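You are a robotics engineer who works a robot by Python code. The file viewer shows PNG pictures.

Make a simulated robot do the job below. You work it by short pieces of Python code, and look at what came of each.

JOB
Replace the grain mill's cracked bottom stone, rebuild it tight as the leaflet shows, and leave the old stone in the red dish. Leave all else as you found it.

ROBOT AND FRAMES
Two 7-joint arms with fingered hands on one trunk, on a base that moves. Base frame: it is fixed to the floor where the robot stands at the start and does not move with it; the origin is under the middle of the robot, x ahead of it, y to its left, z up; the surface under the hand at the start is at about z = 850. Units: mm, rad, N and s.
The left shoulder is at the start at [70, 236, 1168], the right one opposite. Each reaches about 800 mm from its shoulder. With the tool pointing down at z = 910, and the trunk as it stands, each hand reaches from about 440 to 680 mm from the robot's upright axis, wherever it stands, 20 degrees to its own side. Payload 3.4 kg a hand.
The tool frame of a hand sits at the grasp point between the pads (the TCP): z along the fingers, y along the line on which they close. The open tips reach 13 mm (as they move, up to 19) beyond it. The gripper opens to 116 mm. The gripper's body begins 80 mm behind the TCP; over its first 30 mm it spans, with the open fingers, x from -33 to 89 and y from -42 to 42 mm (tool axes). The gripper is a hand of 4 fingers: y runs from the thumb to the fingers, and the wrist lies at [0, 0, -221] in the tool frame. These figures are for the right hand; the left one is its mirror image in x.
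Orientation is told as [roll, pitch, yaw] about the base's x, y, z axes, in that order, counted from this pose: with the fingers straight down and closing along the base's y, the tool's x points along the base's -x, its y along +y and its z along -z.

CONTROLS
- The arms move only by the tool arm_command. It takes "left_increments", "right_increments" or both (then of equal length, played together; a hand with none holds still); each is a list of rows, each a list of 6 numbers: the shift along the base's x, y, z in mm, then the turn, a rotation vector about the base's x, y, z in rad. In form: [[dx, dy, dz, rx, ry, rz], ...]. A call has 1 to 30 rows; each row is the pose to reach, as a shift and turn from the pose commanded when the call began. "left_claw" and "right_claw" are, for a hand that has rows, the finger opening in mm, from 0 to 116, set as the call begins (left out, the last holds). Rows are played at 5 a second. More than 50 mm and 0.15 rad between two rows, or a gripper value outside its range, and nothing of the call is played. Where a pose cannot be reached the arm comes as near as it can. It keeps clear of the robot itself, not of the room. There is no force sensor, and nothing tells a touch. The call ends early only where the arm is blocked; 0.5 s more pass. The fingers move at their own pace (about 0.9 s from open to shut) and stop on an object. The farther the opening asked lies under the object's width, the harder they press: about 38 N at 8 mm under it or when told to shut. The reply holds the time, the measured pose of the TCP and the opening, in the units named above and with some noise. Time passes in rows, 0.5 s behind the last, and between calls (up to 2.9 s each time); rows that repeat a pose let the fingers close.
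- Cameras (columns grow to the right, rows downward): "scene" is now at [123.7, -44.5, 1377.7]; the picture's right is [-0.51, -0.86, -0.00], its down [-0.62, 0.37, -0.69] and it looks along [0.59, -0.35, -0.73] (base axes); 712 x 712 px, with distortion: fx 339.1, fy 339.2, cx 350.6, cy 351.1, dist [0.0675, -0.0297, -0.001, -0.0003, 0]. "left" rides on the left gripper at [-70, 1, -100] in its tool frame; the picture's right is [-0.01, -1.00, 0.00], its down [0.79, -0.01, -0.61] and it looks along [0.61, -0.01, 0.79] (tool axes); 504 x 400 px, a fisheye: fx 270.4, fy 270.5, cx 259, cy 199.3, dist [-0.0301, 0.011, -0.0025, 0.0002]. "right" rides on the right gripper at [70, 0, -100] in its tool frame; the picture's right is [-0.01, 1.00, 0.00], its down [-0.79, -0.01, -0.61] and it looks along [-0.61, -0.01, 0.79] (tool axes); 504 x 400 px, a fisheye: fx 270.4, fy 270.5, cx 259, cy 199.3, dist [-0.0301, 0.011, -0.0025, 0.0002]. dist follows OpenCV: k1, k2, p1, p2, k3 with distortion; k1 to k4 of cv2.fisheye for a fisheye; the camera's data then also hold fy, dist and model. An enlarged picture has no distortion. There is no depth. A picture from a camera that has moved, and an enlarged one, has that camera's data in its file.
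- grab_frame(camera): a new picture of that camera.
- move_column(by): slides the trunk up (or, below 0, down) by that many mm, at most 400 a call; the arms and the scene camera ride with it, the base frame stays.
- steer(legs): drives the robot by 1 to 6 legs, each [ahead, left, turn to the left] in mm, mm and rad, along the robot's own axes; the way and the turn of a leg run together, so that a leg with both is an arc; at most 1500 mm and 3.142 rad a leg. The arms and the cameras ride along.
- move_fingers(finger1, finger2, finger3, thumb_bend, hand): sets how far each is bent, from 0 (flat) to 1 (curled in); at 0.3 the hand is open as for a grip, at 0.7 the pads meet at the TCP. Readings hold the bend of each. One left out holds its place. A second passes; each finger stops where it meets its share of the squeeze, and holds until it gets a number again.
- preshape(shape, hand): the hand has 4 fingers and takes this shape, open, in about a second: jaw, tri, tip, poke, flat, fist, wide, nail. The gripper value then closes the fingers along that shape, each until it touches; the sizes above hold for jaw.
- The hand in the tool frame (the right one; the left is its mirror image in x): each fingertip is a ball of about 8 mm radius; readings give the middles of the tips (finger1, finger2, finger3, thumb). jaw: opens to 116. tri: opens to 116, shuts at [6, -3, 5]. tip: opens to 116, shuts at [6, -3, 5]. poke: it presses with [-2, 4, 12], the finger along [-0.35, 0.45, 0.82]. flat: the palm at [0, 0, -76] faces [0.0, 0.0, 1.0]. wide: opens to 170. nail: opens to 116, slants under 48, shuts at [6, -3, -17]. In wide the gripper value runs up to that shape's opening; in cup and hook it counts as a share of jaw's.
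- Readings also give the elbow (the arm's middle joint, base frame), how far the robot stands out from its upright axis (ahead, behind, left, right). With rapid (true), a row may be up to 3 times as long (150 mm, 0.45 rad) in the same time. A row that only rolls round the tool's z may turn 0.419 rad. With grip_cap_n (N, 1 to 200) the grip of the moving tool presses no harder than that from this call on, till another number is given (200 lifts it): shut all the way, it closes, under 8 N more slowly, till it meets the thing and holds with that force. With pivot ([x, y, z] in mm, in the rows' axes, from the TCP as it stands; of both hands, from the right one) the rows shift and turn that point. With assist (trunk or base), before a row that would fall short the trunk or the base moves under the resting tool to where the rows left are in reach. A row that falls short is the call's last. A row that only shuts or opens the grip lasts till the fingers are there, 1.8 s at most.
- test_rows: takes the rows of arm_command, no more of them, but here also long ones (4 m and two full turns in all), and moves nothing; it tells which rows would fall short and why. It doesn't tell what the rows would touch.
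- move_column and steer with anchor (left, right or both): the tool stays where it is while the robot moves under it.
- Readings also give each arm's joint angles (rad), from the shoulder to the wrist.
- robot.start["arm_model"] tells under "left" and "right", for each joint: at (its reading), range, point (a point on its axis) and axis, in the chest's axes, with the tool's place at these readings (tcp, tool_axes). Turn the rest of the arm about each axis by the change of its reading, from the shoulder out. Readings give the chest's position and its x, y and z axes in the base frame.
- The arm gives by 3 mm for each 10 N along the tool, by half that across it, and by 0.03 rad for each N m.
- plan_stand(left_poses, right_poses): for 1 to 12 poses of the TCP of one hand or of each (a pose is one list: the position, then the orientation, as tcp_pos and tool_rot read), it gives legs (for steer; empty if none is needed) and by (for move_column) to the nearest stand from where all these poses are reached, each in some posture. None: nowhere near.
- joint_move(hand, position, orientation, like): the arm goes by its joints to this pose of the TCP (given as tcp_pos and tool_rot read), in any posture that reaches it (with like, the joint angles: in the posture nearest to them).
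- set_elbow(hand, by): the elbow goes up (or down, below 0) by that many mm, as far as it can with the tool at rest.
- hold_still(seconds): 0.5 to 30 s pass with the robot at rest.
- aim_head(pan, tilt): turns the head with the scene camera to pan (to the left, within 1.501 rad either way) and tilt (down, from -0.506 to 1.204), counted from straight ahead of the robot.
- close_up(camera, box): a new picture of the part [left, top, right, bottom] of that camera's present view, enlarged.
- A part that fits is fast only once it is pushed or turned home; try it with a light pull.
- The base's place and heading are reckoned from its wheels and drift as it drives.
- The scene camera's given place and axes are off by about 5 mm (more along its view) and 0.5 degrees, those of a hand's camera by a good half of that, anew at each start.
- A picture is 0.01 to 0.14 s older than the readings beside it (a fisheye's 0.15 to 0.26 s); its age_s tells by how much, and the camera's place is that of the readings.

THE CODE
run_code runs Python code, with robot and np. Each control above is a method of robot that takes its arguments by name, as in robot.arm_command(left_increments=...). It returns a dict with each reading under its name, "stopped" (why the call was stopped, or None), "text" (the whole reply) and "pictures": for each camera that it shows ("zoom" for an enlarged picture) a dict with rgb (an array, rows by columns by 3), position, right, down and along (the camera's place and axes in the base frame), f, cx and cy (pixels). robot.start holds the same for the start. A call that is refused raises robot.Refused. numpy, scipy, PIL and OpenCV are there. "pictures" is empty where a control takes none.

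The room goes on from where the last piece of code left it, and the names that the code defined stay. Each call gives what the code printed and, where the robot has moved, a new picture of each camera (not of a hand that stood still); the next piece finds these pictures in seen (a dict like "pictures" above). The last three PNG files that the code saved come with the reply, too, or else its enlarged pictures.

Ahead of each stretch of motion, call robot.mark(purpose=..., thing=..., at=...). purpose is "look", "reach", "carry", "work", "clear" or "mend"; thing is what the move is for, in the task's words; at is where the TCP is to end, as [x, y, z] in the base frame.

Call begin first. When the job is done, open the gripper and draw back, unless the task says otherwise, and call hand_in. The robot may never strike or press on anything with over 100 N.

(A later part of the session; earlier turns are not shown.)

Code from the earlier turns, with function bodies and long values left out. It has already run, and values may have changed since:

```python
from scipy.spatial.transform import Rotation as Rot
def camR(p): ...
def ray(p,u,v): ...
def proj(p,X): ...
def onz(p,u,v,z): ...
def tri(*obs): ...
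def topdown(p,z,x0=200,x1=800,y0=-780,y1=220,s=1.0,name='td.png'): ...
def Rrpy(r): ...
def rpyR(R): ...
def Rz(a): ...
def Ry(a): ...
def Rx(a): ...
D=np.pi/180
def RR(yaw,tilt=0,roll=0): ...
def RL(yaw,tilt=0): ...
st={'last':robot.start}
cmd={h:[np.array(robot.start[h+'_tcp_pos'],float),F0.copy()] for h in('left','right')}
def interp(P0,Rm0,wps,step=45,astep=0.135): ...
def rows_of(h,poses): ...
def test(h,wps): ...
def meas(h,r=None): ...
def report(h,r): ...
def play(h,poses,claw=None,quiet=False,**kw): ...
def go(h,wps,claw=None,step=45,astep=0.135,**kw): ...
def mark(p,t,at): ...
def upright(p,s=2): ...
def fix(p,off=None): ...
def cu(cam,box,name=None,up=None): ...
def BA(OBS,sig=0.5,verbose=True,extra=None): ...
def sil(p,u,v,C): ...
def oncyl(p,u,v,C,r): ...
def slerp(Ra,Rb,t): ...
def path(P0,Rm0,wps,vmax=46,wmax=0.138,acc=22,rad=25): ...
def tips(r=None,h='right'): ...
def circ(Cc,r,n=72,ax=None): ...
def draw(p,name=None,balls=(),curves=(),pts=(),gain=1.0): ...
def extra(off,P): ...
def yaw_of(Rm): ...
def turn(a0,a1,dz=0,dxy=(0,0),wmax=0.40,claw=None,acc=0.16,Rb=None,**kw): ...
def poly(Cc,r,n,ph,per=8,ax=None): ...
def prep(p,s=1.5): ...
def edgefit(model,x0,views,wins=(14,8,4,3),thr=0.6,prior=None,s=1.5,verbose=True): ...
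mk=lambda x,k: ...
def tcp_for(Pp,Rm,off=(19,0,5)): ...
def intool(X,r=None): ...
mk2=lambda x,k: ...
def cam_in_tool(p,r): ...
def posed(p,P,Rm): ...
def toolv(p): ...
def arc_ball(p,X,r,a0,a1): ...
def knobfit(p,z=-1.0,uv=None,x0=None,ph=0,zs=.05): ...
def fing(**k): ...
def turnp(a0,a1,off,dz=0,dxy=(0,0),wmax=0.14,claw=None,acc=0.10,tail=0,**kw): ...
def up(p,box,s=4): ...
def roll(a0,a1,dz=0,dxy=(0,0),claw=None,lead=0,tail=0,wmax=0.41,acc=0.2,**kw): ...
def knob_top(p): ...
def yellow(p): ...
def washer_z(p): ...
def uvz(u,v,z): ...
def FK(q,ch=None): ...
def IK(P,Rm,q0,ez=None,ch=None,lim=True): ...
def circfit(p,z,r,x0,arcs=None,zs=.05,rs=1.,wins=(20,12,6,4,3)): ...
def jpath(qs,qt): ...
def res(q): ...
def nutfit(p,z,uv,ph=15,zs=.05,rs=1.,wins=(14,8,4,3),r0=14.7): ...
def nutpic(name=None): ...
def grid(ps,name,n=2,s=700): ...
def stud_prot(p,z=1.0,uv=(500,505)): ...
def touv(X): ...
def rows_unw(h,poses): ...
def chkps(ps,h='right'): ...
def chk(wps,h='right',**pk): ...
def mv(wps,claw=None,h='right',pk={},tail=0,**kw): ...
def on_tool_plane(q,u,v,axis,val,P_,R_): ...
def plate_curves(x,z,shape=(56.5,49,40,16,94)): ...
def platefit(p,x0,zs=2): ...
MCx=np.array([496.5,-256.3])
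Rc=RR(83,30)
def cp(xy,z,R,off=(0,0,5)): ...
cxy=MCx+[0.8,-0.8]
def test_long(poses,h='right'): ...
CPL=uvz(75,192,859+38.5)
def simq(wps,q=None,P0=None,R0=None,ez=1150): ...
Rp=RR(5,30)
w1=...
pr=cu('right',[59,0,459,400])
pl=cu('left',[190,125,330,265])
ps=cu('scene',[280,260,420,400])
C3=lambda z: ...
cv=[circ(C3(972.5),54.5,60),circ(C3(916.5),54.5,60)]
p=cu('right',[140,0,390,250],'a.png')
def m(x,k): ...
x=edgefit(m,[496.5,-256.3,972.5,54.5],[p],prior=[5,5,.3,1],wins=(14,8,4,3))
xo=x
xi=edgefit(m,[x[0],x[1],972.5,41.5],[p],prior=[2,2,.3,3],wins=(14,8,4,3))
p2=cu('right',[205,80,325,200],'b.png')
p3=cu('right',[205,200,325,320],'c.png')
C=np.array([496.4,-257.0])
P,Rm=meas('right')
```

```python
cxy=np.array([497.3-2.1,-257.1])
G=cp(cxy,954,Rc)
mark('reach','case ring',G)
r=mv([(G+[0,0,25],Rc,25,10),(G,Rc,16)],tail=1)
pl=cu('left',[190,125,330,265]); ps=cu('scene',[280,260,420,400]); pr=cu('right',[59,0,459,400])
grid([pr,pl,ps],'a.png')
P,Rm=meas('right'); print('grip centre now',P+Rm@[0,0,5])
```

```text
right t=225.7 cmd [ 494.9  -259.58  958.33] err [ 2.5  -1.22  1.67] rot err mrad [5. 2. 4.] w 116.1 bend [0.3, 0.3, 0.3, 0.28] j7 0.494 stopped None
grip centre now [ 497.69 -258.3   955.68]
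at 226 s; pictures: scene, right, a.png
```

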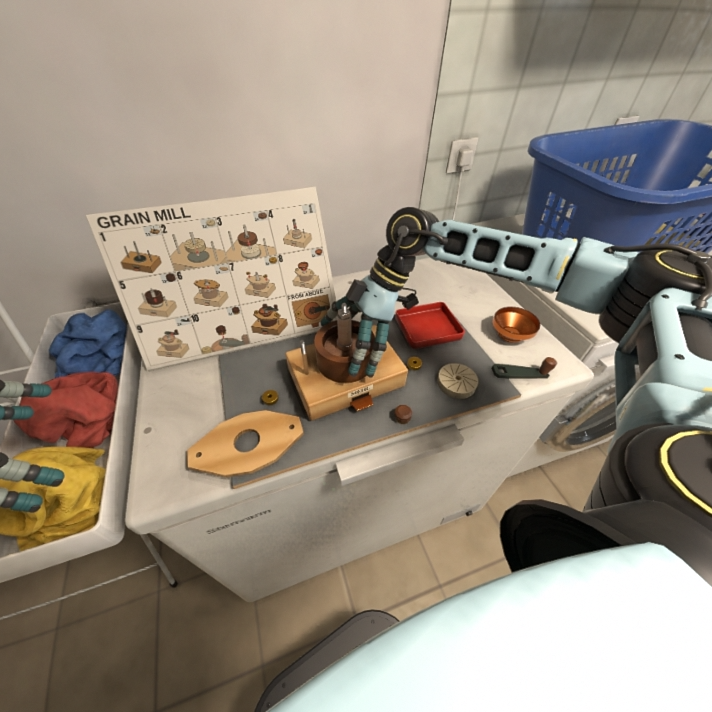

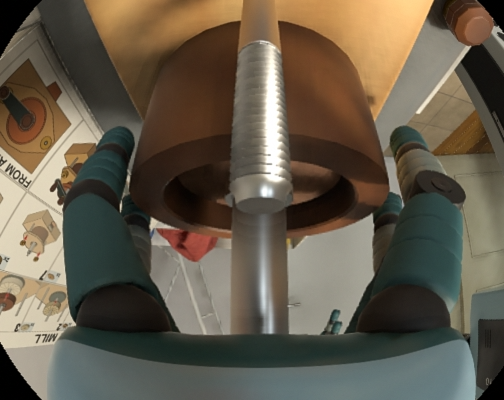

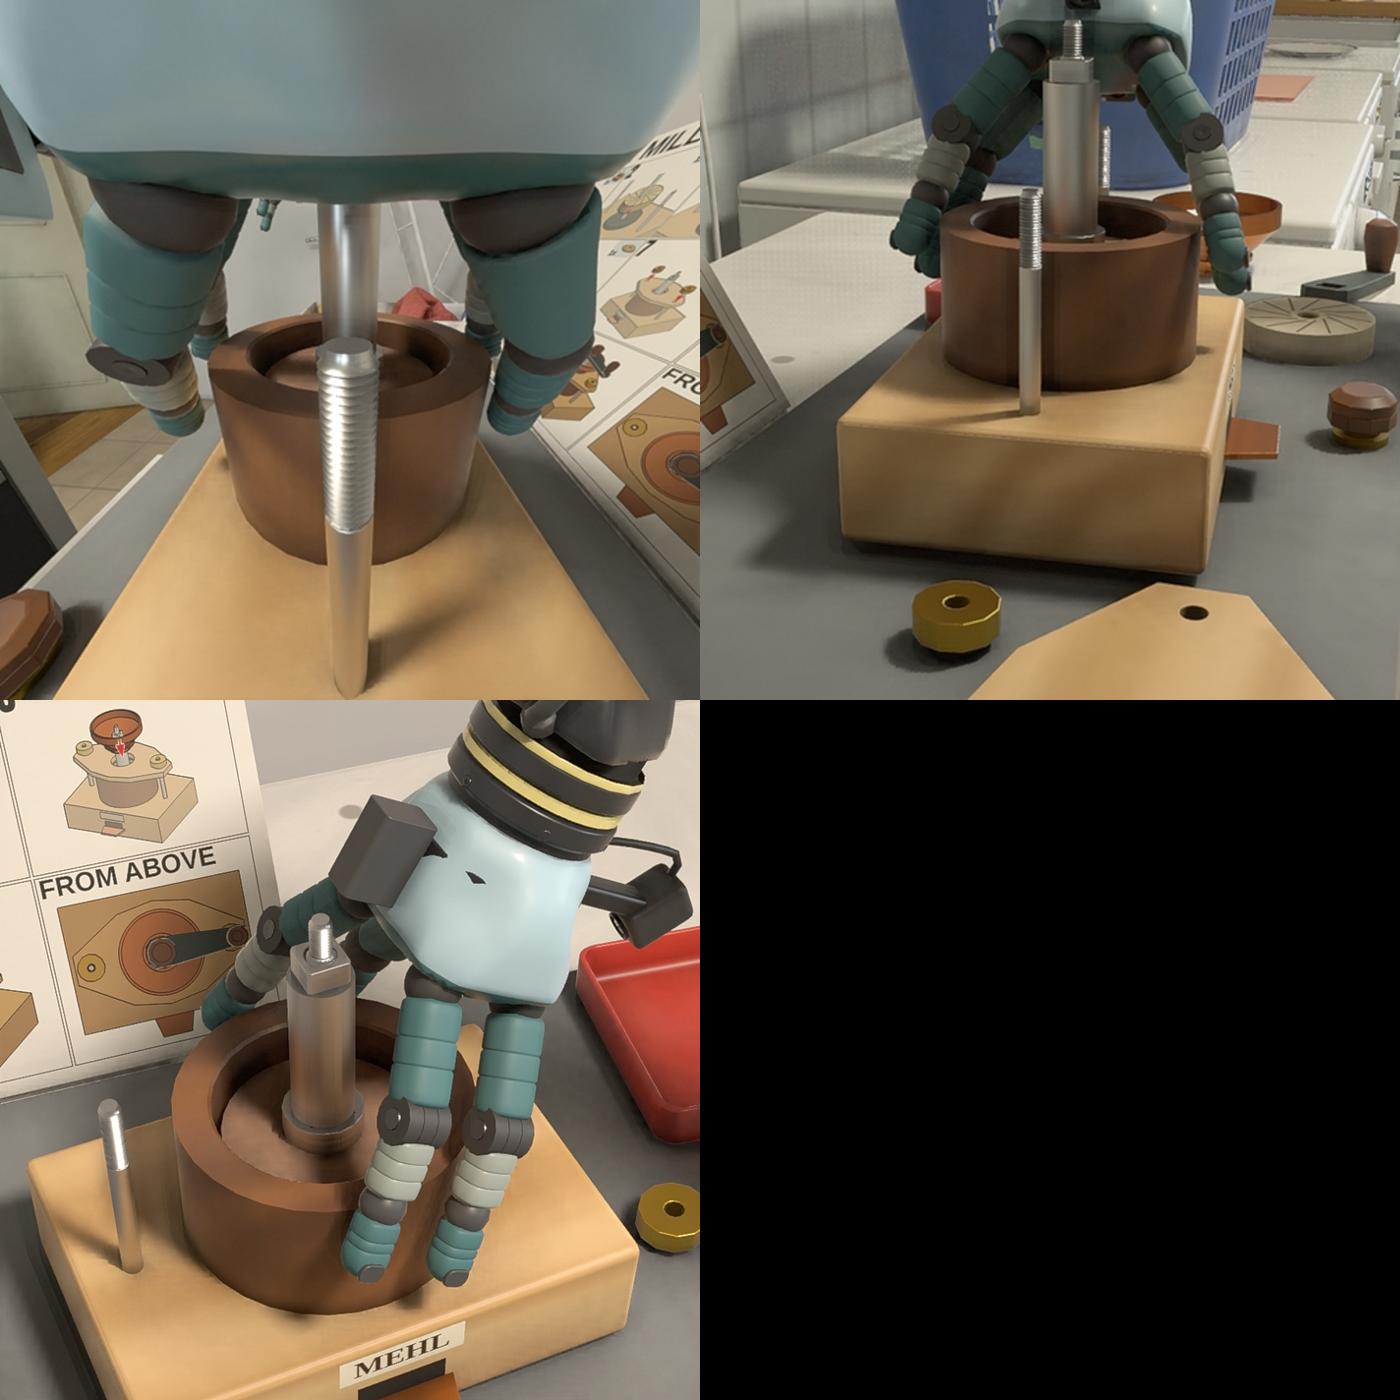

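```python
def tl(p,Rm,P=np.zeros(3)):
    "right picture posed in a level frame that rides with the tool (origin at TCP, commanded orientation)"
    prep(p); return posed(p,P,Rm)
def casefit(p,Rm,x0=None,name=None):
    tv=tl(p,Rm); g=Rm@np.array([0,0,5.])
    def m(x,k):
        A=Rot.from_rotvec([x[3],x[4],0]).as_matrix(); c=g+x[:3]
        t=np.linspace(0,360,73)*D; ring=lambda r,z,t:(np.stack([r*np.cos(t),r*np.sin(t),0*t+z],1))@A.T+c
        a=np.arctan2(Rm[1,0],Rm[0,0]); tf=a+np.linspace(-60,60,31)*D
        sides=[np.array([ring(54.9,z,np.array([a+s*ang]))[0] for z in np.linspace(-52,-4,13)]) for s in(-1,1) for ang in [np.arccos(54.9/np.linalg.norm(tv['position'][:2]-c[:2]))]]
        return [ring(54.9,0,t),ring(54.9,-55,tf),ring(41.2,0,t)]+sides
    x=edgefit(m,[0,0,17,0,0] if x0 is None else x0,[tv],prior=[5,5,4,.03,.03],wins=(16,10,6,4,3))
    return x,draw(tv,name,curves=m(x,0),gain=1.5)
pr=cu('right',[109,0,409,300])
x,I=casefit(pr,Rc,name='a.png')
```

```text
fit [ 1.   -0.89 17.3  -0.01 -0.01] n [159] inl 0.79
at 226 s; pictures: a.png
```

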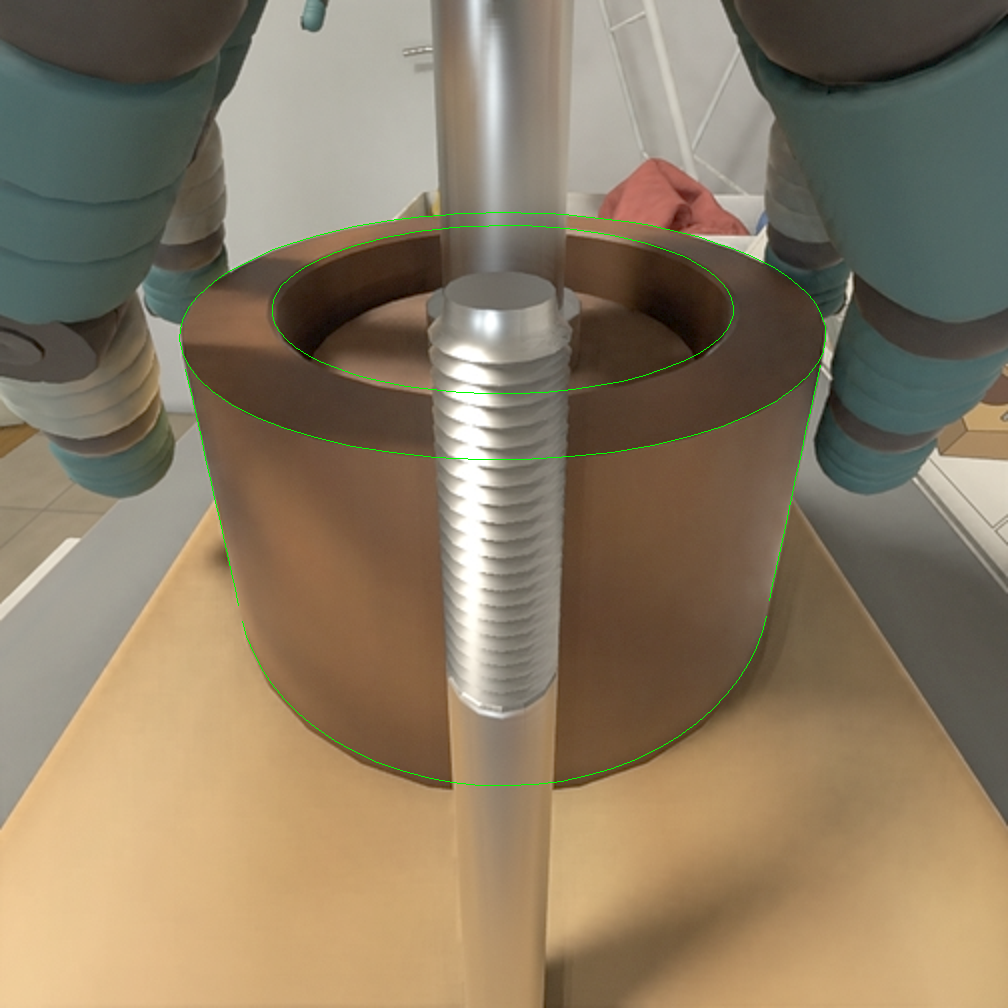

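```python
G=G+[0.7,-0.5,0]
r=play('right',[(G,Rc)]*2,claw=90,grip_cap_n=20)
print(r['right_fingertips'])
pr=cu('right',[109,0,409,300])
x,I=casefit(pr,Rc); print(x.round(4))
pl=cu('left',[190,125,330,265])
grid([I,pl],'a.png')
```

```text
right t=226.7 cmd [ 495.6  -260.08  958.33] err [ 2.3  -0.52  1.87] rot err mrad [ 3. -0.  4.] w 106.7 bend [0.36, 0.35, 0.35, 0.34] j7 0.492 stopped None
[[19.4, 56.9, 6.1], [-19.0, 58.4, 5.8], [-18.5, -59.8, 5.9], [18.7, -57.3, 6.2]]
fit [-0.17 -1.06 16.28 -0.02 -0.01] n [161] inl 0.75
[-0.17 -1.06 16.28 -0.02 -0.01]
at 227 s; pictures: scene, right, a.png
```

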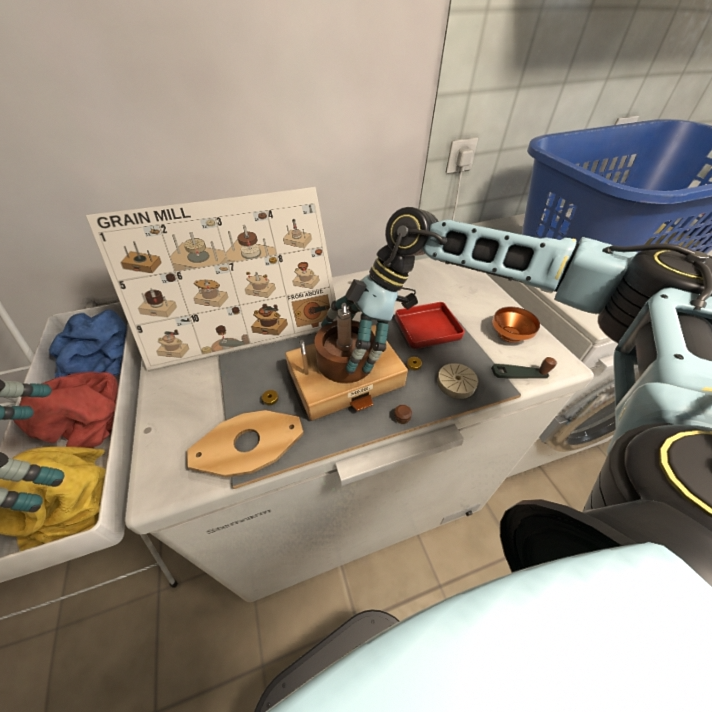

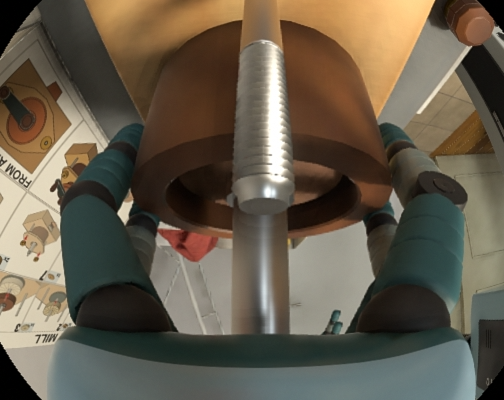

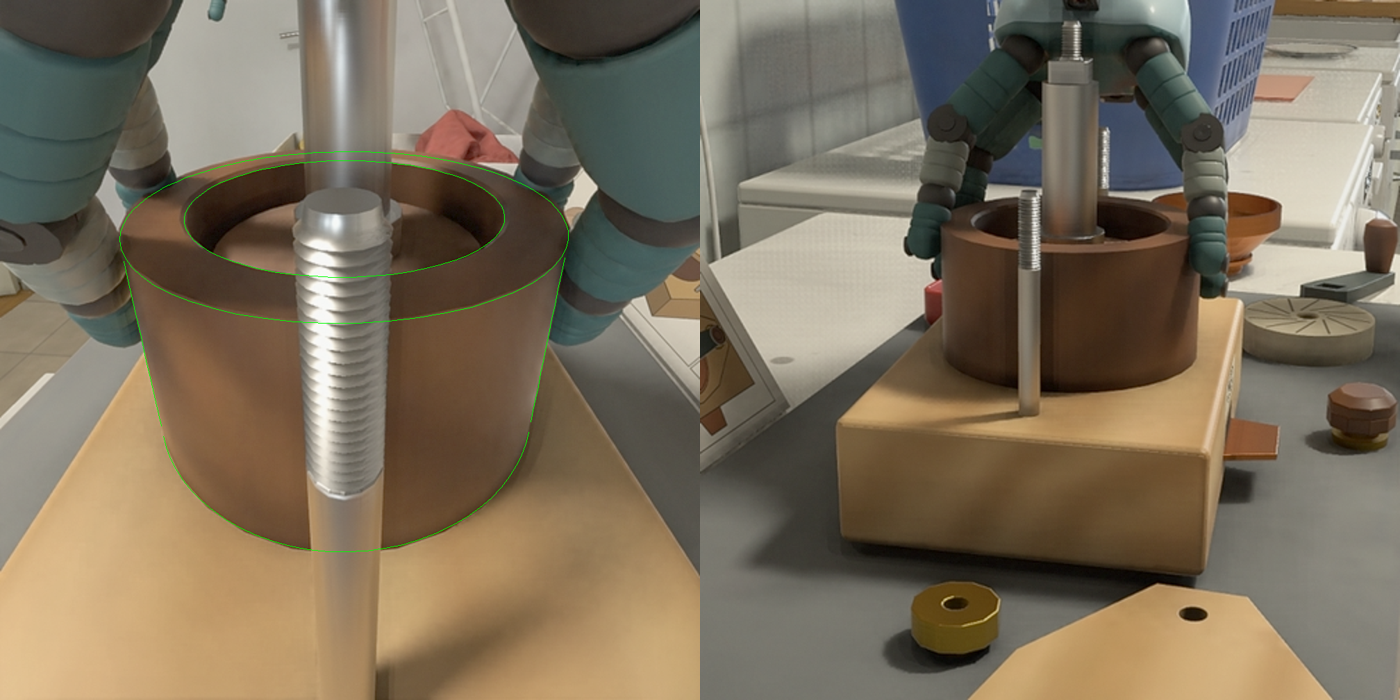

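```python
CASE_ON=(G.copy(),Rc.copy(),x.copy())
mark('carry','case ring',cp(CPL,CPL[2],Rp))
r=mv([(G+[0,0,12],Rc,8,3),(G+[0,0,62],Rc,16)],tail=1)
pr=cu('right',[109,0,409,300])
x,I=casefit(pr,Rc,x0=x); print(np.round(x*[1,1,1,1000,1000],1))
pl=cu('left',[190,125,330,265]); ps=cu('scene',[290,290,400,400])
grid([I,pl,ps],'a.png')
```

```text
right t=228.4 cmd [ 495.6  -260.08 1020.33] err [ 0.7  -0.52  0.27] rot err mrad [4. 2. 4.] w 106.8 bend [0.36, 0.35, 0.35, 0.34] j7 0.564 stopped None
fit [-0.27 -0.88 16.07 -0.02 -0.01] n [170] inl 0.62
[ -0.3  -0.9  16.1 -18.6  -6.5]
at 228 s; pictures: scene, right, a.png
```

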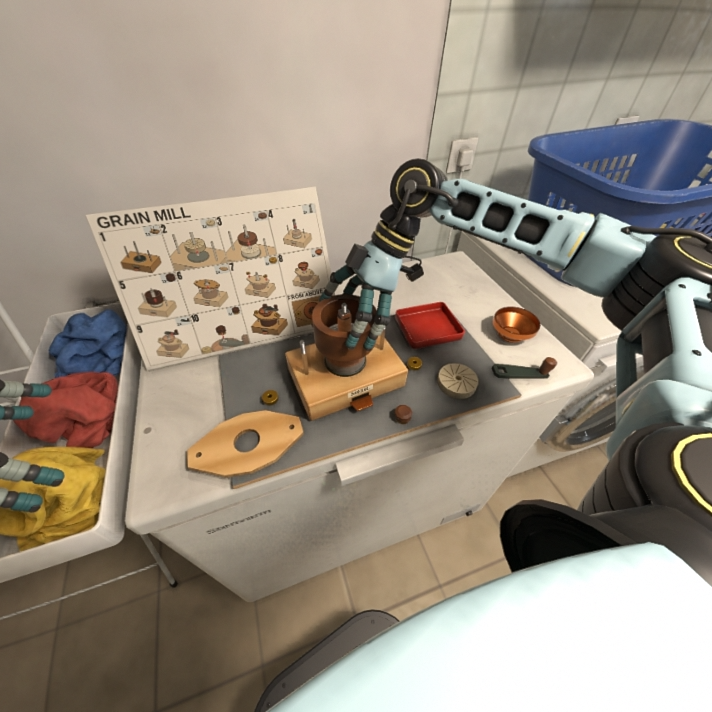

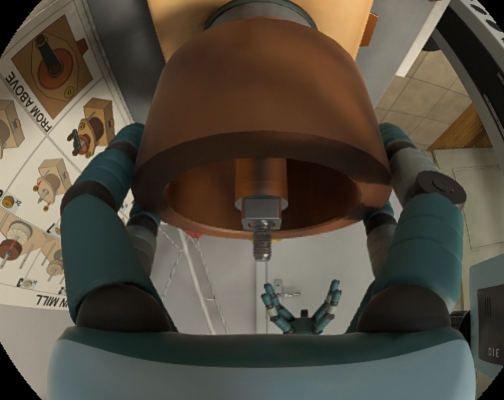

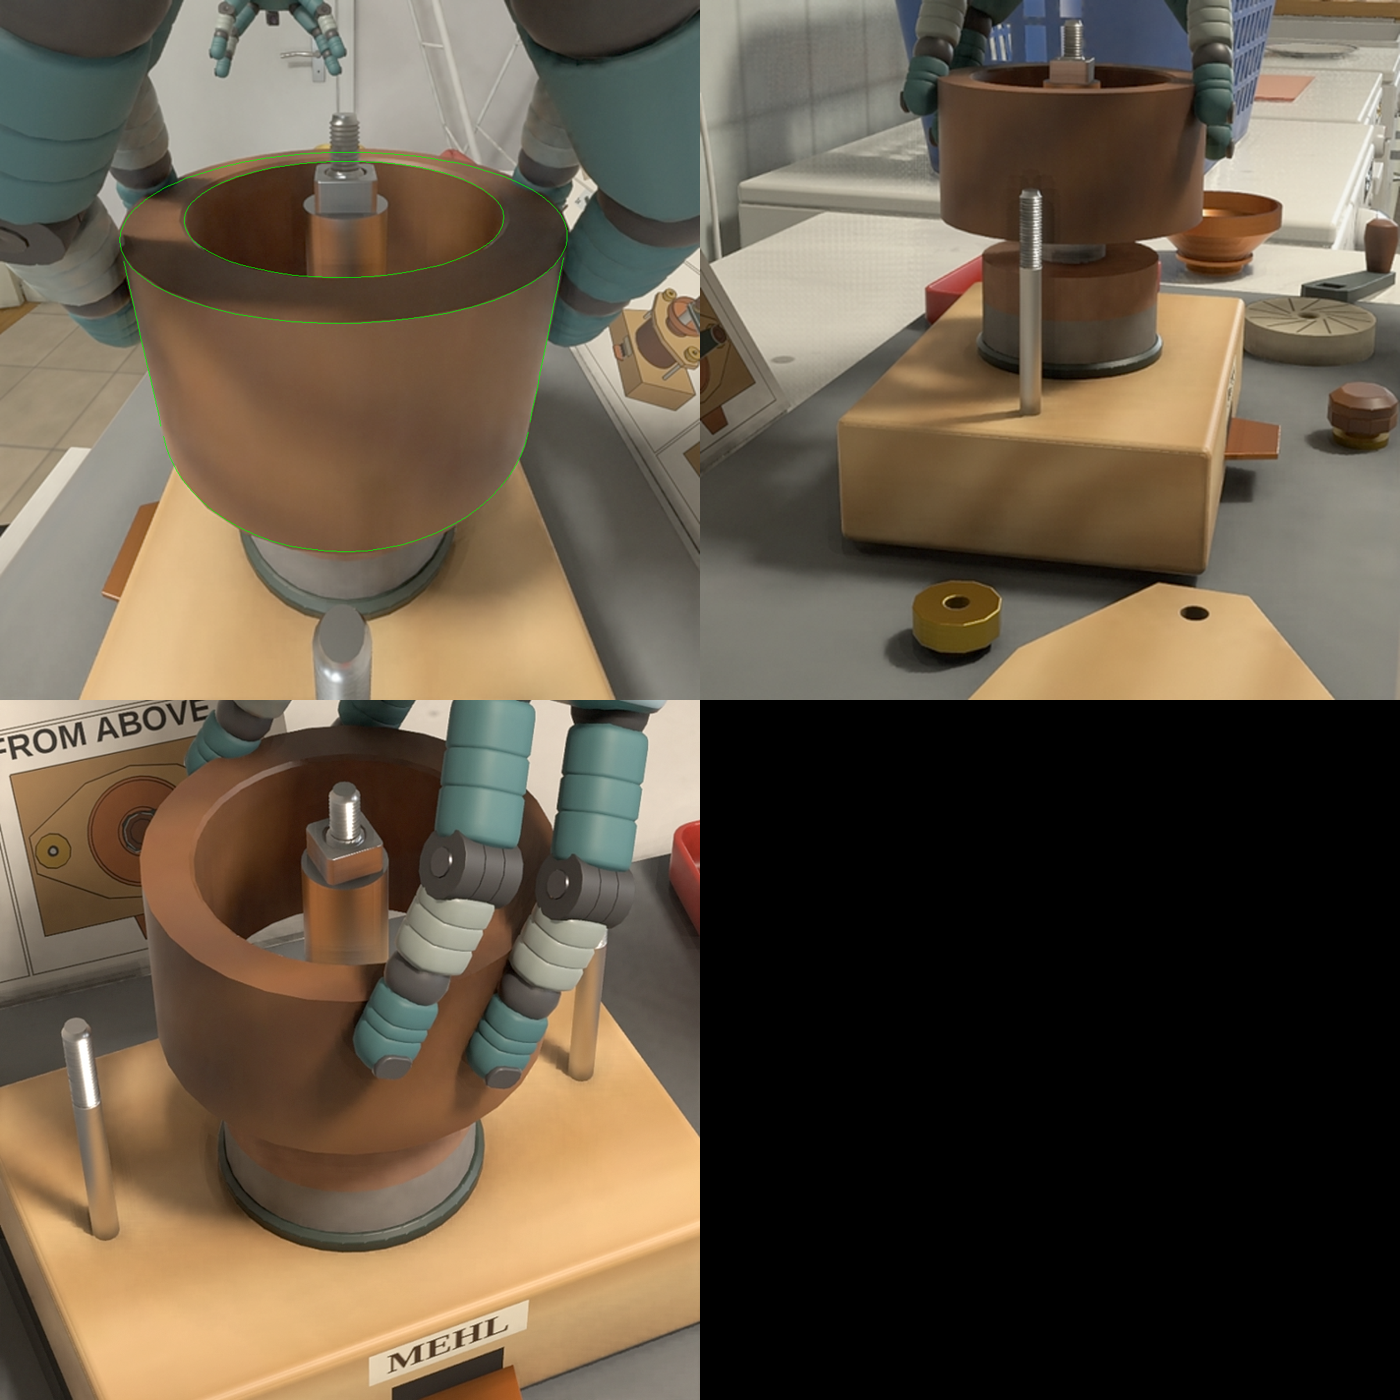

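```python
Rp=RR(5,30); R1=RR(75,30)
wps=[(cp(cxy+[.7,-.5],1112,Rc),Rc,None,14),(cp((540,-170),1112,RR(45,30)),RR(45,30),None,50),(cp(CPL,1010,Rp),Rp,None,60),(cp(CPL,925,Rp),Rp),(cp(CPL,904,Rp),Rp,12)]
ps=path(cmd['right'][0],cmd['right'][1],wps)
for P,R in ps:
    g=P+R@[0,0,5]; print(np.round(g), 'bottom',round(g[2]-39.3),'d axis',round(np.linalg.norm(g[:2]-MCx)),'d Lpost',round(np.linalg.norm(g[:2]-[506.2,-179.1])))
print(chk(wps))
```

```text
[ 496. -258. 1030.] bottom 990 d axis 1 d Lpost 79
[ 496. -258. 1063.] bottom 1024 d axis 1 d Lpost 79
[ 496. -257. 1106.] bottom 1067 d axis 1 d Lpost 78
[ 505. -240. 1112.] bottom 1073 d axis 18 d Lpost 61
[ 514. -223. 1112.] bottom 1073 d axis 38 d Lpost 44
[ 522. -205. 1112.] bottom 1073 d axis 57 d Lpost 31
[ 531. -188. 1112.] bottom 1073 d axis 76 d Lpost 26
[ 541. -171. 1107.] bottom 1068 d axis 96 d Lpost 35
[ 552. -154. 1094.] bottom 1055 d axis 116 d Lpost 52
[ 565. -138. 1075.] bottom 1036 d axis 137 d Lpost 72
[ 578. -121. 1056.] bottom 1017 d axis 158 d Lpost 92
[ 591. -104. 1037.] bottom 998 d axis 179 d Lpost 113
[ 603.  -88. 1013.] bottom 974 d axis 200 d Lpost 134
[609. -81. 971.] bottom 932 d axis 209 d Lpost 142
[609. -80. 933.] bottom 893 d axis 209 d Lpost 142
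[609. -80. 913.] bottom 874 d axis 209 d Lpost 142
[609. -80. 904.] bottom 865 d axis 209 d Lpost 142
every row is in reach
at 228 s; pictures: scene
```

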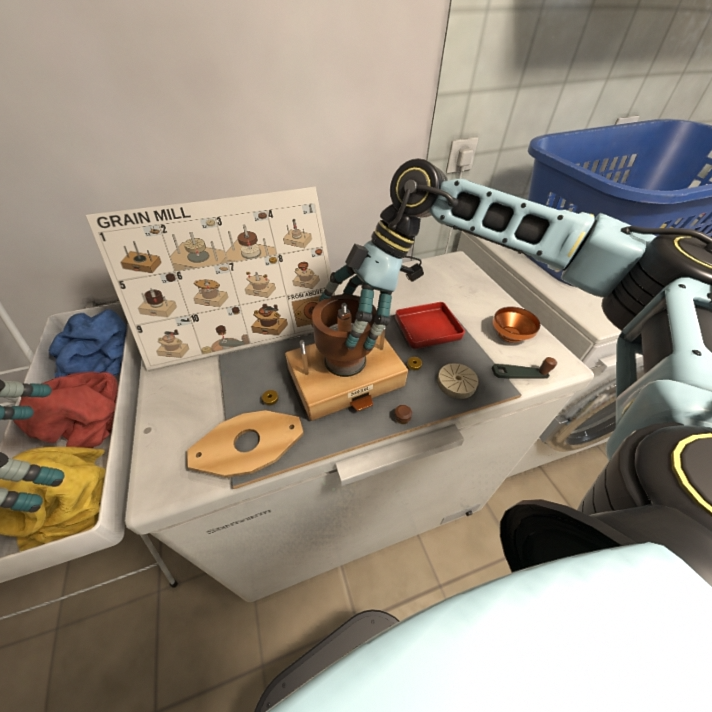

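```python
r=mv(wps,tail=1); print(r['right_elbow'])
pr=cu('right',[109,0,409,300])
x,I=casefit(pr,Rp,x0=[0,0,16,0,0]); print(np.round(x*[1,1,1,1000,1000],1))
pl=cu('left',[230,20,430,220]); ps=cu('scene',[190,290,330,430])
grid([I,pl,ps],'a.png')
```

```text
right t=233.3 cmd [606.29 -80.71 908.33] err [ 0.71  0.41 -0.33] rot err mrad [ 3.  3. -3.] w 106.7 bend [0.36, 0.35, 0.35, 0.34] j7 2.691 stopped None
[323.3, -337.5, 1156.4]
fit [-1.34  0.14 16.83 -0.01  0.  ] n [158] inl 0.76
[-1.3  0.1 16.8 -7.5  1. ]
at 233 s; pictures: scene, right, a.png
```

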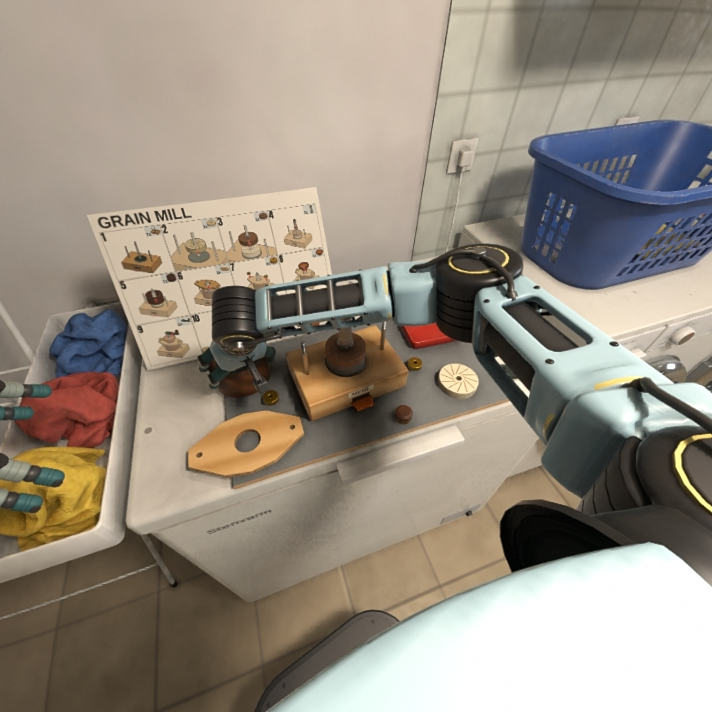

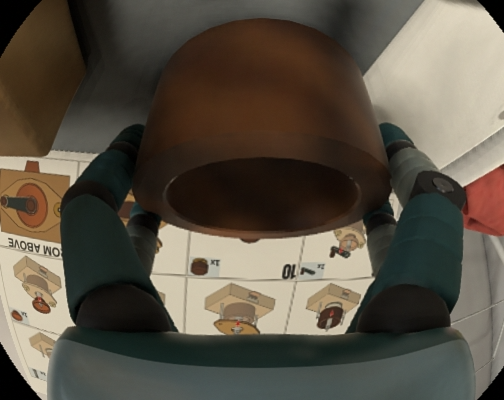

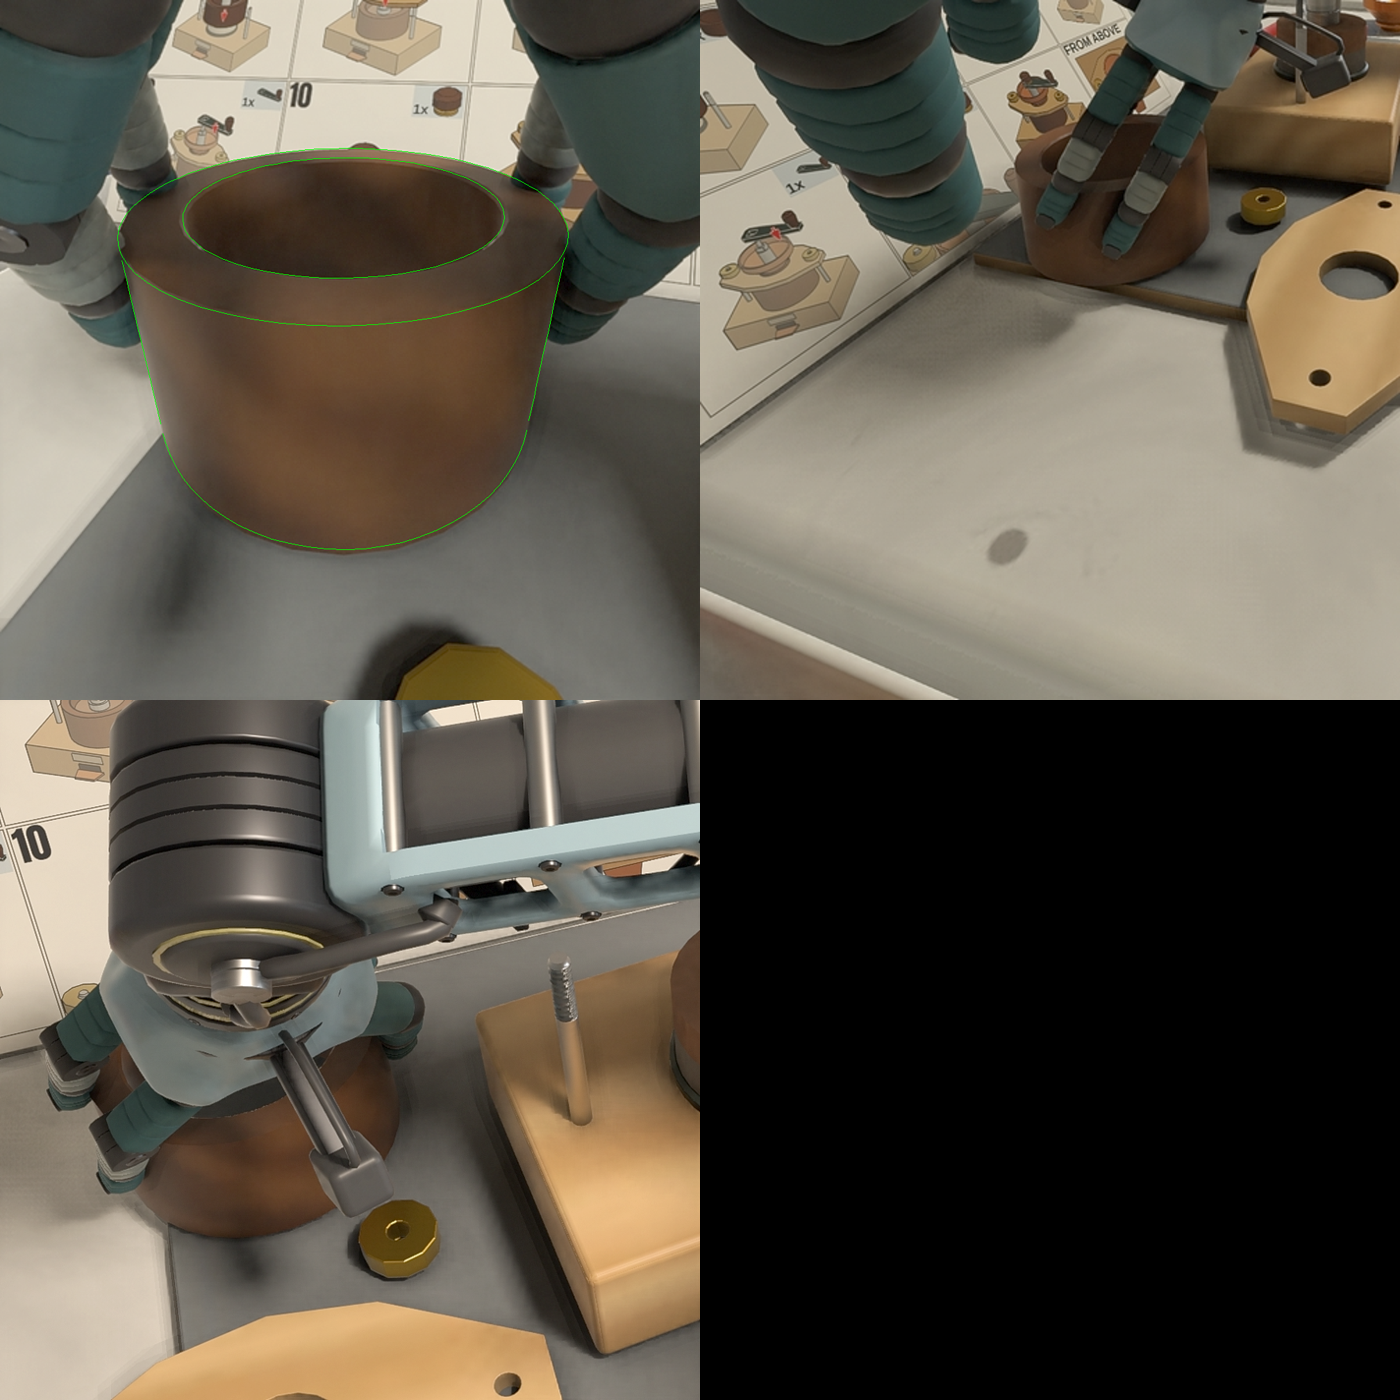

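```python
Gp=cp(CPL,898.0,Rp)
mark('carry','case ring',Gp)
r=mv([(Gp,Rp,5)],tail=0)
CASE_DOWN=(Gp.copy(),Rp.copy())
mark('clear','case ring',Gp+[0,0,50])
ps=[(Gp,Rp)]*2+path(Gp,Rp,[(Gp+[0,0,50],Rp)])
r=play('right',ps+[ps[-1]],claw=116)
pr=cu('right',[109,0,409,300])
xc=edgefit(lambda x,k:[circ([x[0],x[1],x[2]],55,72),circ([x[0],x[1],x[2]],41.3,60)],[CPL[0],CPL[1],915],[pr],prior=[5,5,2],wins=(16,10,6,4,3)); CASE_REST=xc
I=draw(pr,curves=[circ(xc,55,72)],gain=1.5)
Rs=RR(-7,43); PO=(19,0,5)
sxy=np.array([496.0,-257.0])
S=cp(sxy,1021,Rs,PO)
wps=[(cp((585,-110),1040,RR(2,35),PO),RR(2,35),None,50),(cp((515,-228),1082,RR(-5,41),PO),RR(-5,41),None,25),(cp(sxy,1072,Rs,PO),Rs,None,20),(S+[0,0,20],Rs,30),(S,Rs,16)]
for P,R in path(cmd['right'][0],cmd['right'][1],wps):
    g=P+R@PO; print(np.round(g),'d axis',round(np.linalg.norm(g[:2]-MCx)),'d Lpost',round(np.linalg.norm(g[:2]-[506.2,-179.1])))
print(chk(wps)); I.save('a.png')
```

```text
right t=234.3 cmd [606.29 -80.71 902.33] err [ 1.21 -0.19  2.47] rot err mrad [ 3. -1. -3.] w 106.7 bend [0.36, 0.35, 0.35, 0.34] j7 2.695 stopped None
right t=236.6 cmd [606.29 -80.71 952.33] err [-0.69  0.21  0.27] rot err mrad [ 2.  3. -3.] w 115.2 bend [0.31, 0.3, 0.31, 0.3] j7 2.662 stopped None
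fit [607.33 -79.16 917.61] n [112] inl 0.73
[591. -85. 951.] d axis 196 d Lpost 127
[589. -94. 982.] d axis 187 d Lpost 119
[ 584. -109. 1021.] d axis 172 d Lpost 105
[ 569. -136. 1048.] d axis 140 d Lpost 76
[ 549. -171. 1062.] d axis 101 d Lpost 44
[ 529. -205. 1074.] d axis 60 d Lpost 34
[ 507. -240. 1078.] d axis 19 d Lpost 61
[ 496. -257. 1054.] d axis 1 d Lpost 79
[ 496. -257. 1032.] d axis 1 d Lpost 79
[ 496. -257. 1021.] d axis 1 d Lpost 79
every row is in reach
at 237 s; pictures: scene, right, a.png
```

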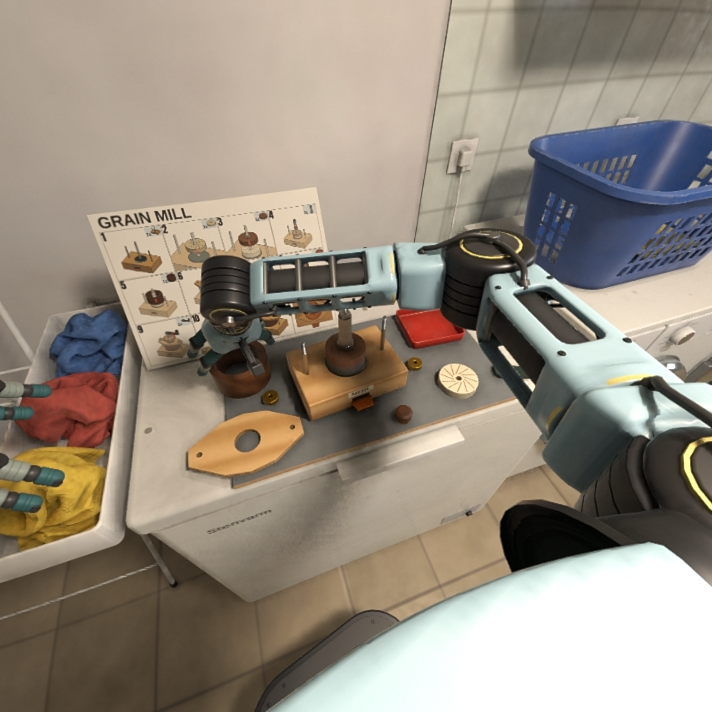

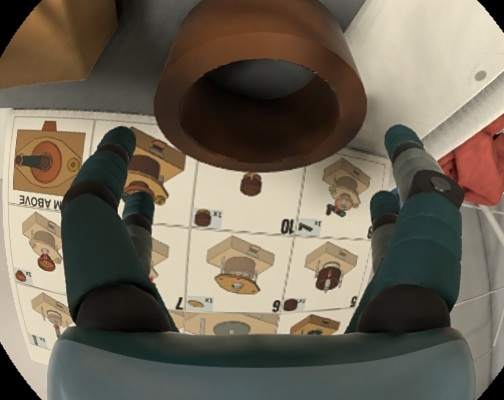

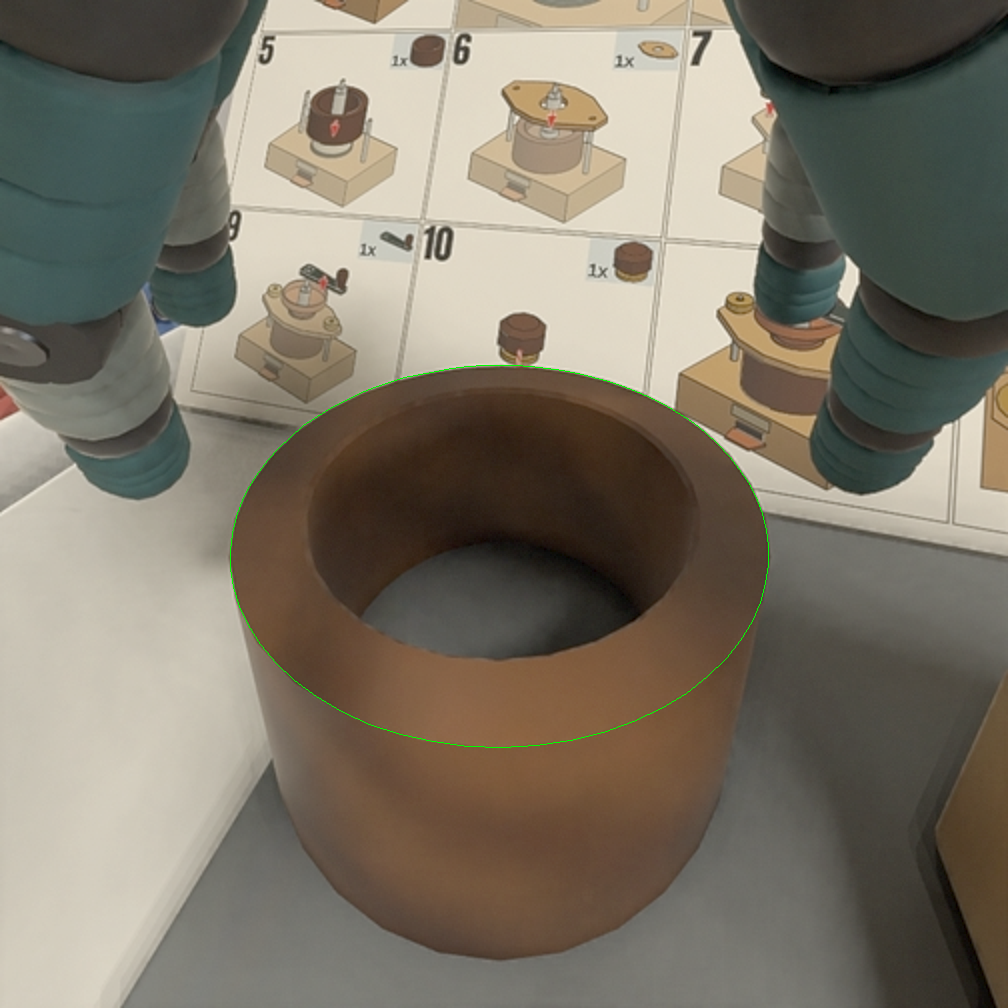

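```python
wps=[(cp((585,-110),1040,RR(2,35),PO),RR(2,35),None,50),(cp((515,-228),1086,RR(-5,41),PO),RR(-5,41),None,25),(cp(sxy,1078,Rs,PO),Rs,30,15),(S+[0,0,20],Rs,30),(S,Rs,16)]
mark('reach','drive sleeve',S)
r=mv(wps,claw=44,tail=1); print(r['right_fingertips'])
pr=cu('right',[109,0,409,300]); pl=cu('left',[200,130,320,250]); ps=cu('scene',[290,280,400,390])
tp=tips()
grid([draw(pr,gain=1.4),draw(pl,balls=[(t,8) for t in tp],gain=1.4),draw(ps,balls=[(t,8) for t in tp],gain=1.3)],'a.png')
```

```text
right t=239.8 cmd [ 506.41 -258.28 1037.61] err [ 0.49 -0.52  0.29] rot err mrad [-1.  2.  2.] w 43.5 bend [0.55, 0.55, 0.55, 0.55] j7 2.841 stopped None
[[19.3, 29.4, 4.6], [-19.5, 30.6, 5.2], [-19.5, -29.6, 4.7], [18.3, -30.2, 4.8]]
at 240 s; pictures: scene, right, a.png
```

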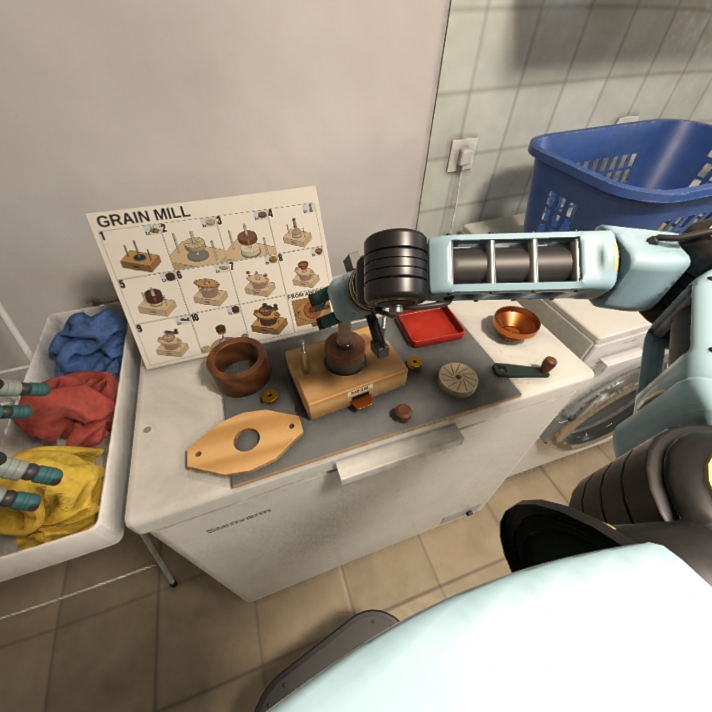

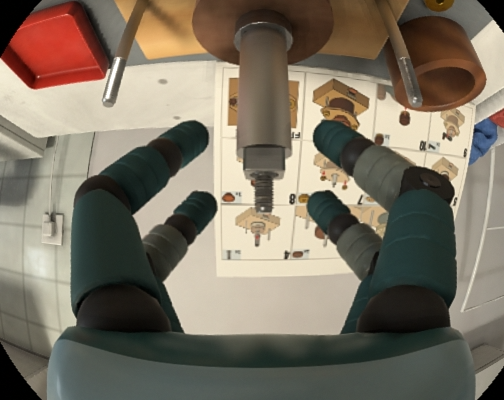

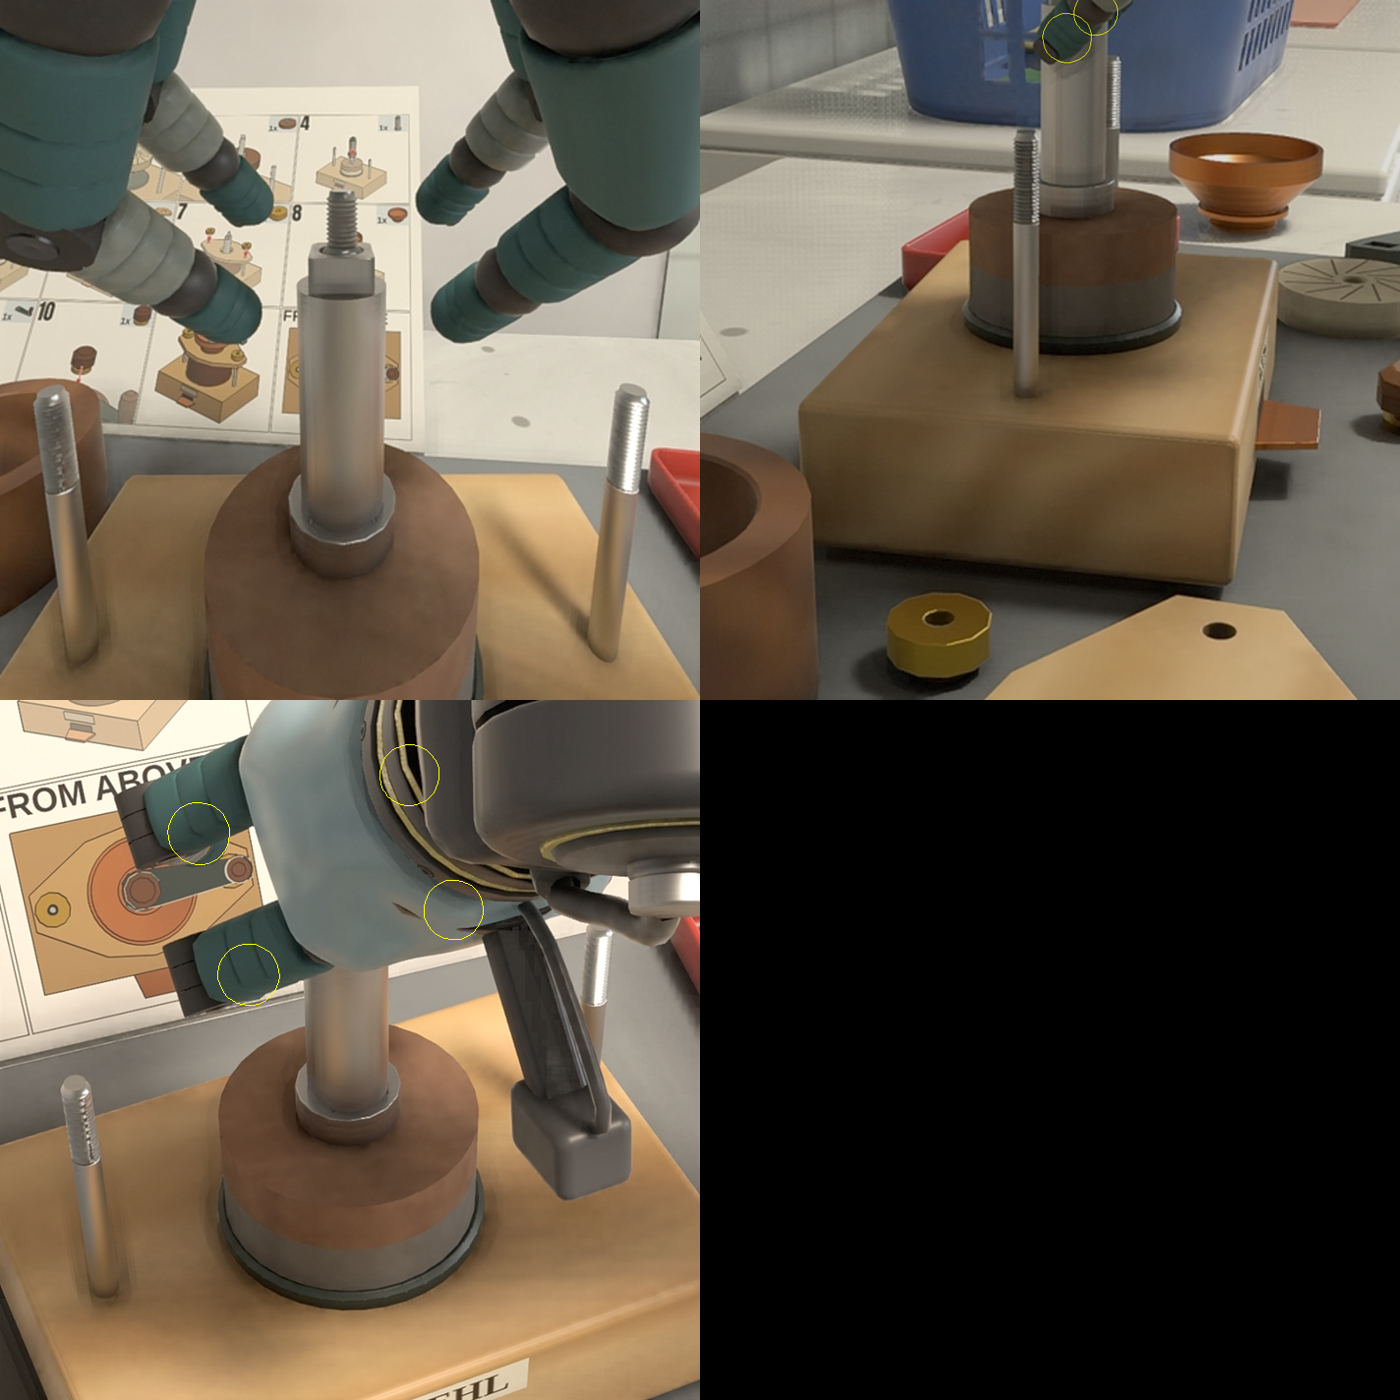

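```python
def cyl_sides(cam,c,A,r,z0,z1,n=12):
    "silhouette lines of a cylinder (centre c, axes A) seen from cam"
    q=(cam-c)@A; a=np.arctan2(q[1],q[0]); d=np.arccos(r/np.hypot(q[0],q[1]))
    return [np.stack([r*np.cos(a+s*d)+0*z,r*np.sin(a+s*d)+0*z,z],1)@A.T+c for s in(-1,1) for z in [np.linspace(z0,z1,n)]]
def arc(cam,c,A,r,z,a0=-85,a1=85,n=25):
    q=(cam-c)@A; t=np.arctan2(q[1],q[0])+np.linspace(a0,a1,n)*D
    return np.stack([r*np.cos(t),r*np.sin(t),z+0*t],1)@A.T+c
def hv(x,Rm):
    "offset in hand-level axes: toward the camera side, along +y, up"
    ey=Rm[:,1]; ex=np.cross([0,0,1],ey)*1.0; ex=ex*np.sign(ex@Rm[:,0]); return np.round([x[:3]@ex,x[:3]@ey,x[2]],2)
pr=cu('right',[149,0,369,220]); tv=tl(pr,Rs); g=Rs@np.array(PO,float); cam=tv['position']
def msl(x,k):
    A=Rot.from_rotvec([x[3],x[4],0]).as_matrix(); c=g+x[:3]   # c: top of the round part
    return cyl_sides(cam,c,A,11.45,-55,-2,25)+[arc(cam,c,A,11.45,0),arc(cam,c,A,14.9,-62,-120,120),arc(cam,c,A,14.9,-73,-70,70)]+cyl_sides(cam,c,A,14.9,-72,-63,5)
x=edgefit(msl,[0,0,9,0,0],[tv],prior=[5,5,4,.02,.02],wins=(24,14,8,4,3)); print(hv(x,Rs),x[3:]*1000)
draw(tv,'a.png',curves=msl(x,0),gain=1.5,balls=[(Rs@np.array(t),8) for t in st['last']['right_fingertips']])
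pl=cu('left',[215,215,295,295]); draw(pl,'b.png',balls=[(t,8) for t in tips()],gain=1.5,curves=[np.array([tips()[0],tips()[3]])],pts=[(tips()[0]+tips()[3])/2])
```

```text
fit [-0.74  1.1   8.27 -0.    0.  ] n [131] inl 0.93
[0.86 1.   8.27] [-2.35  2.27]
at 240 s; pictures: a.png, b.png
```

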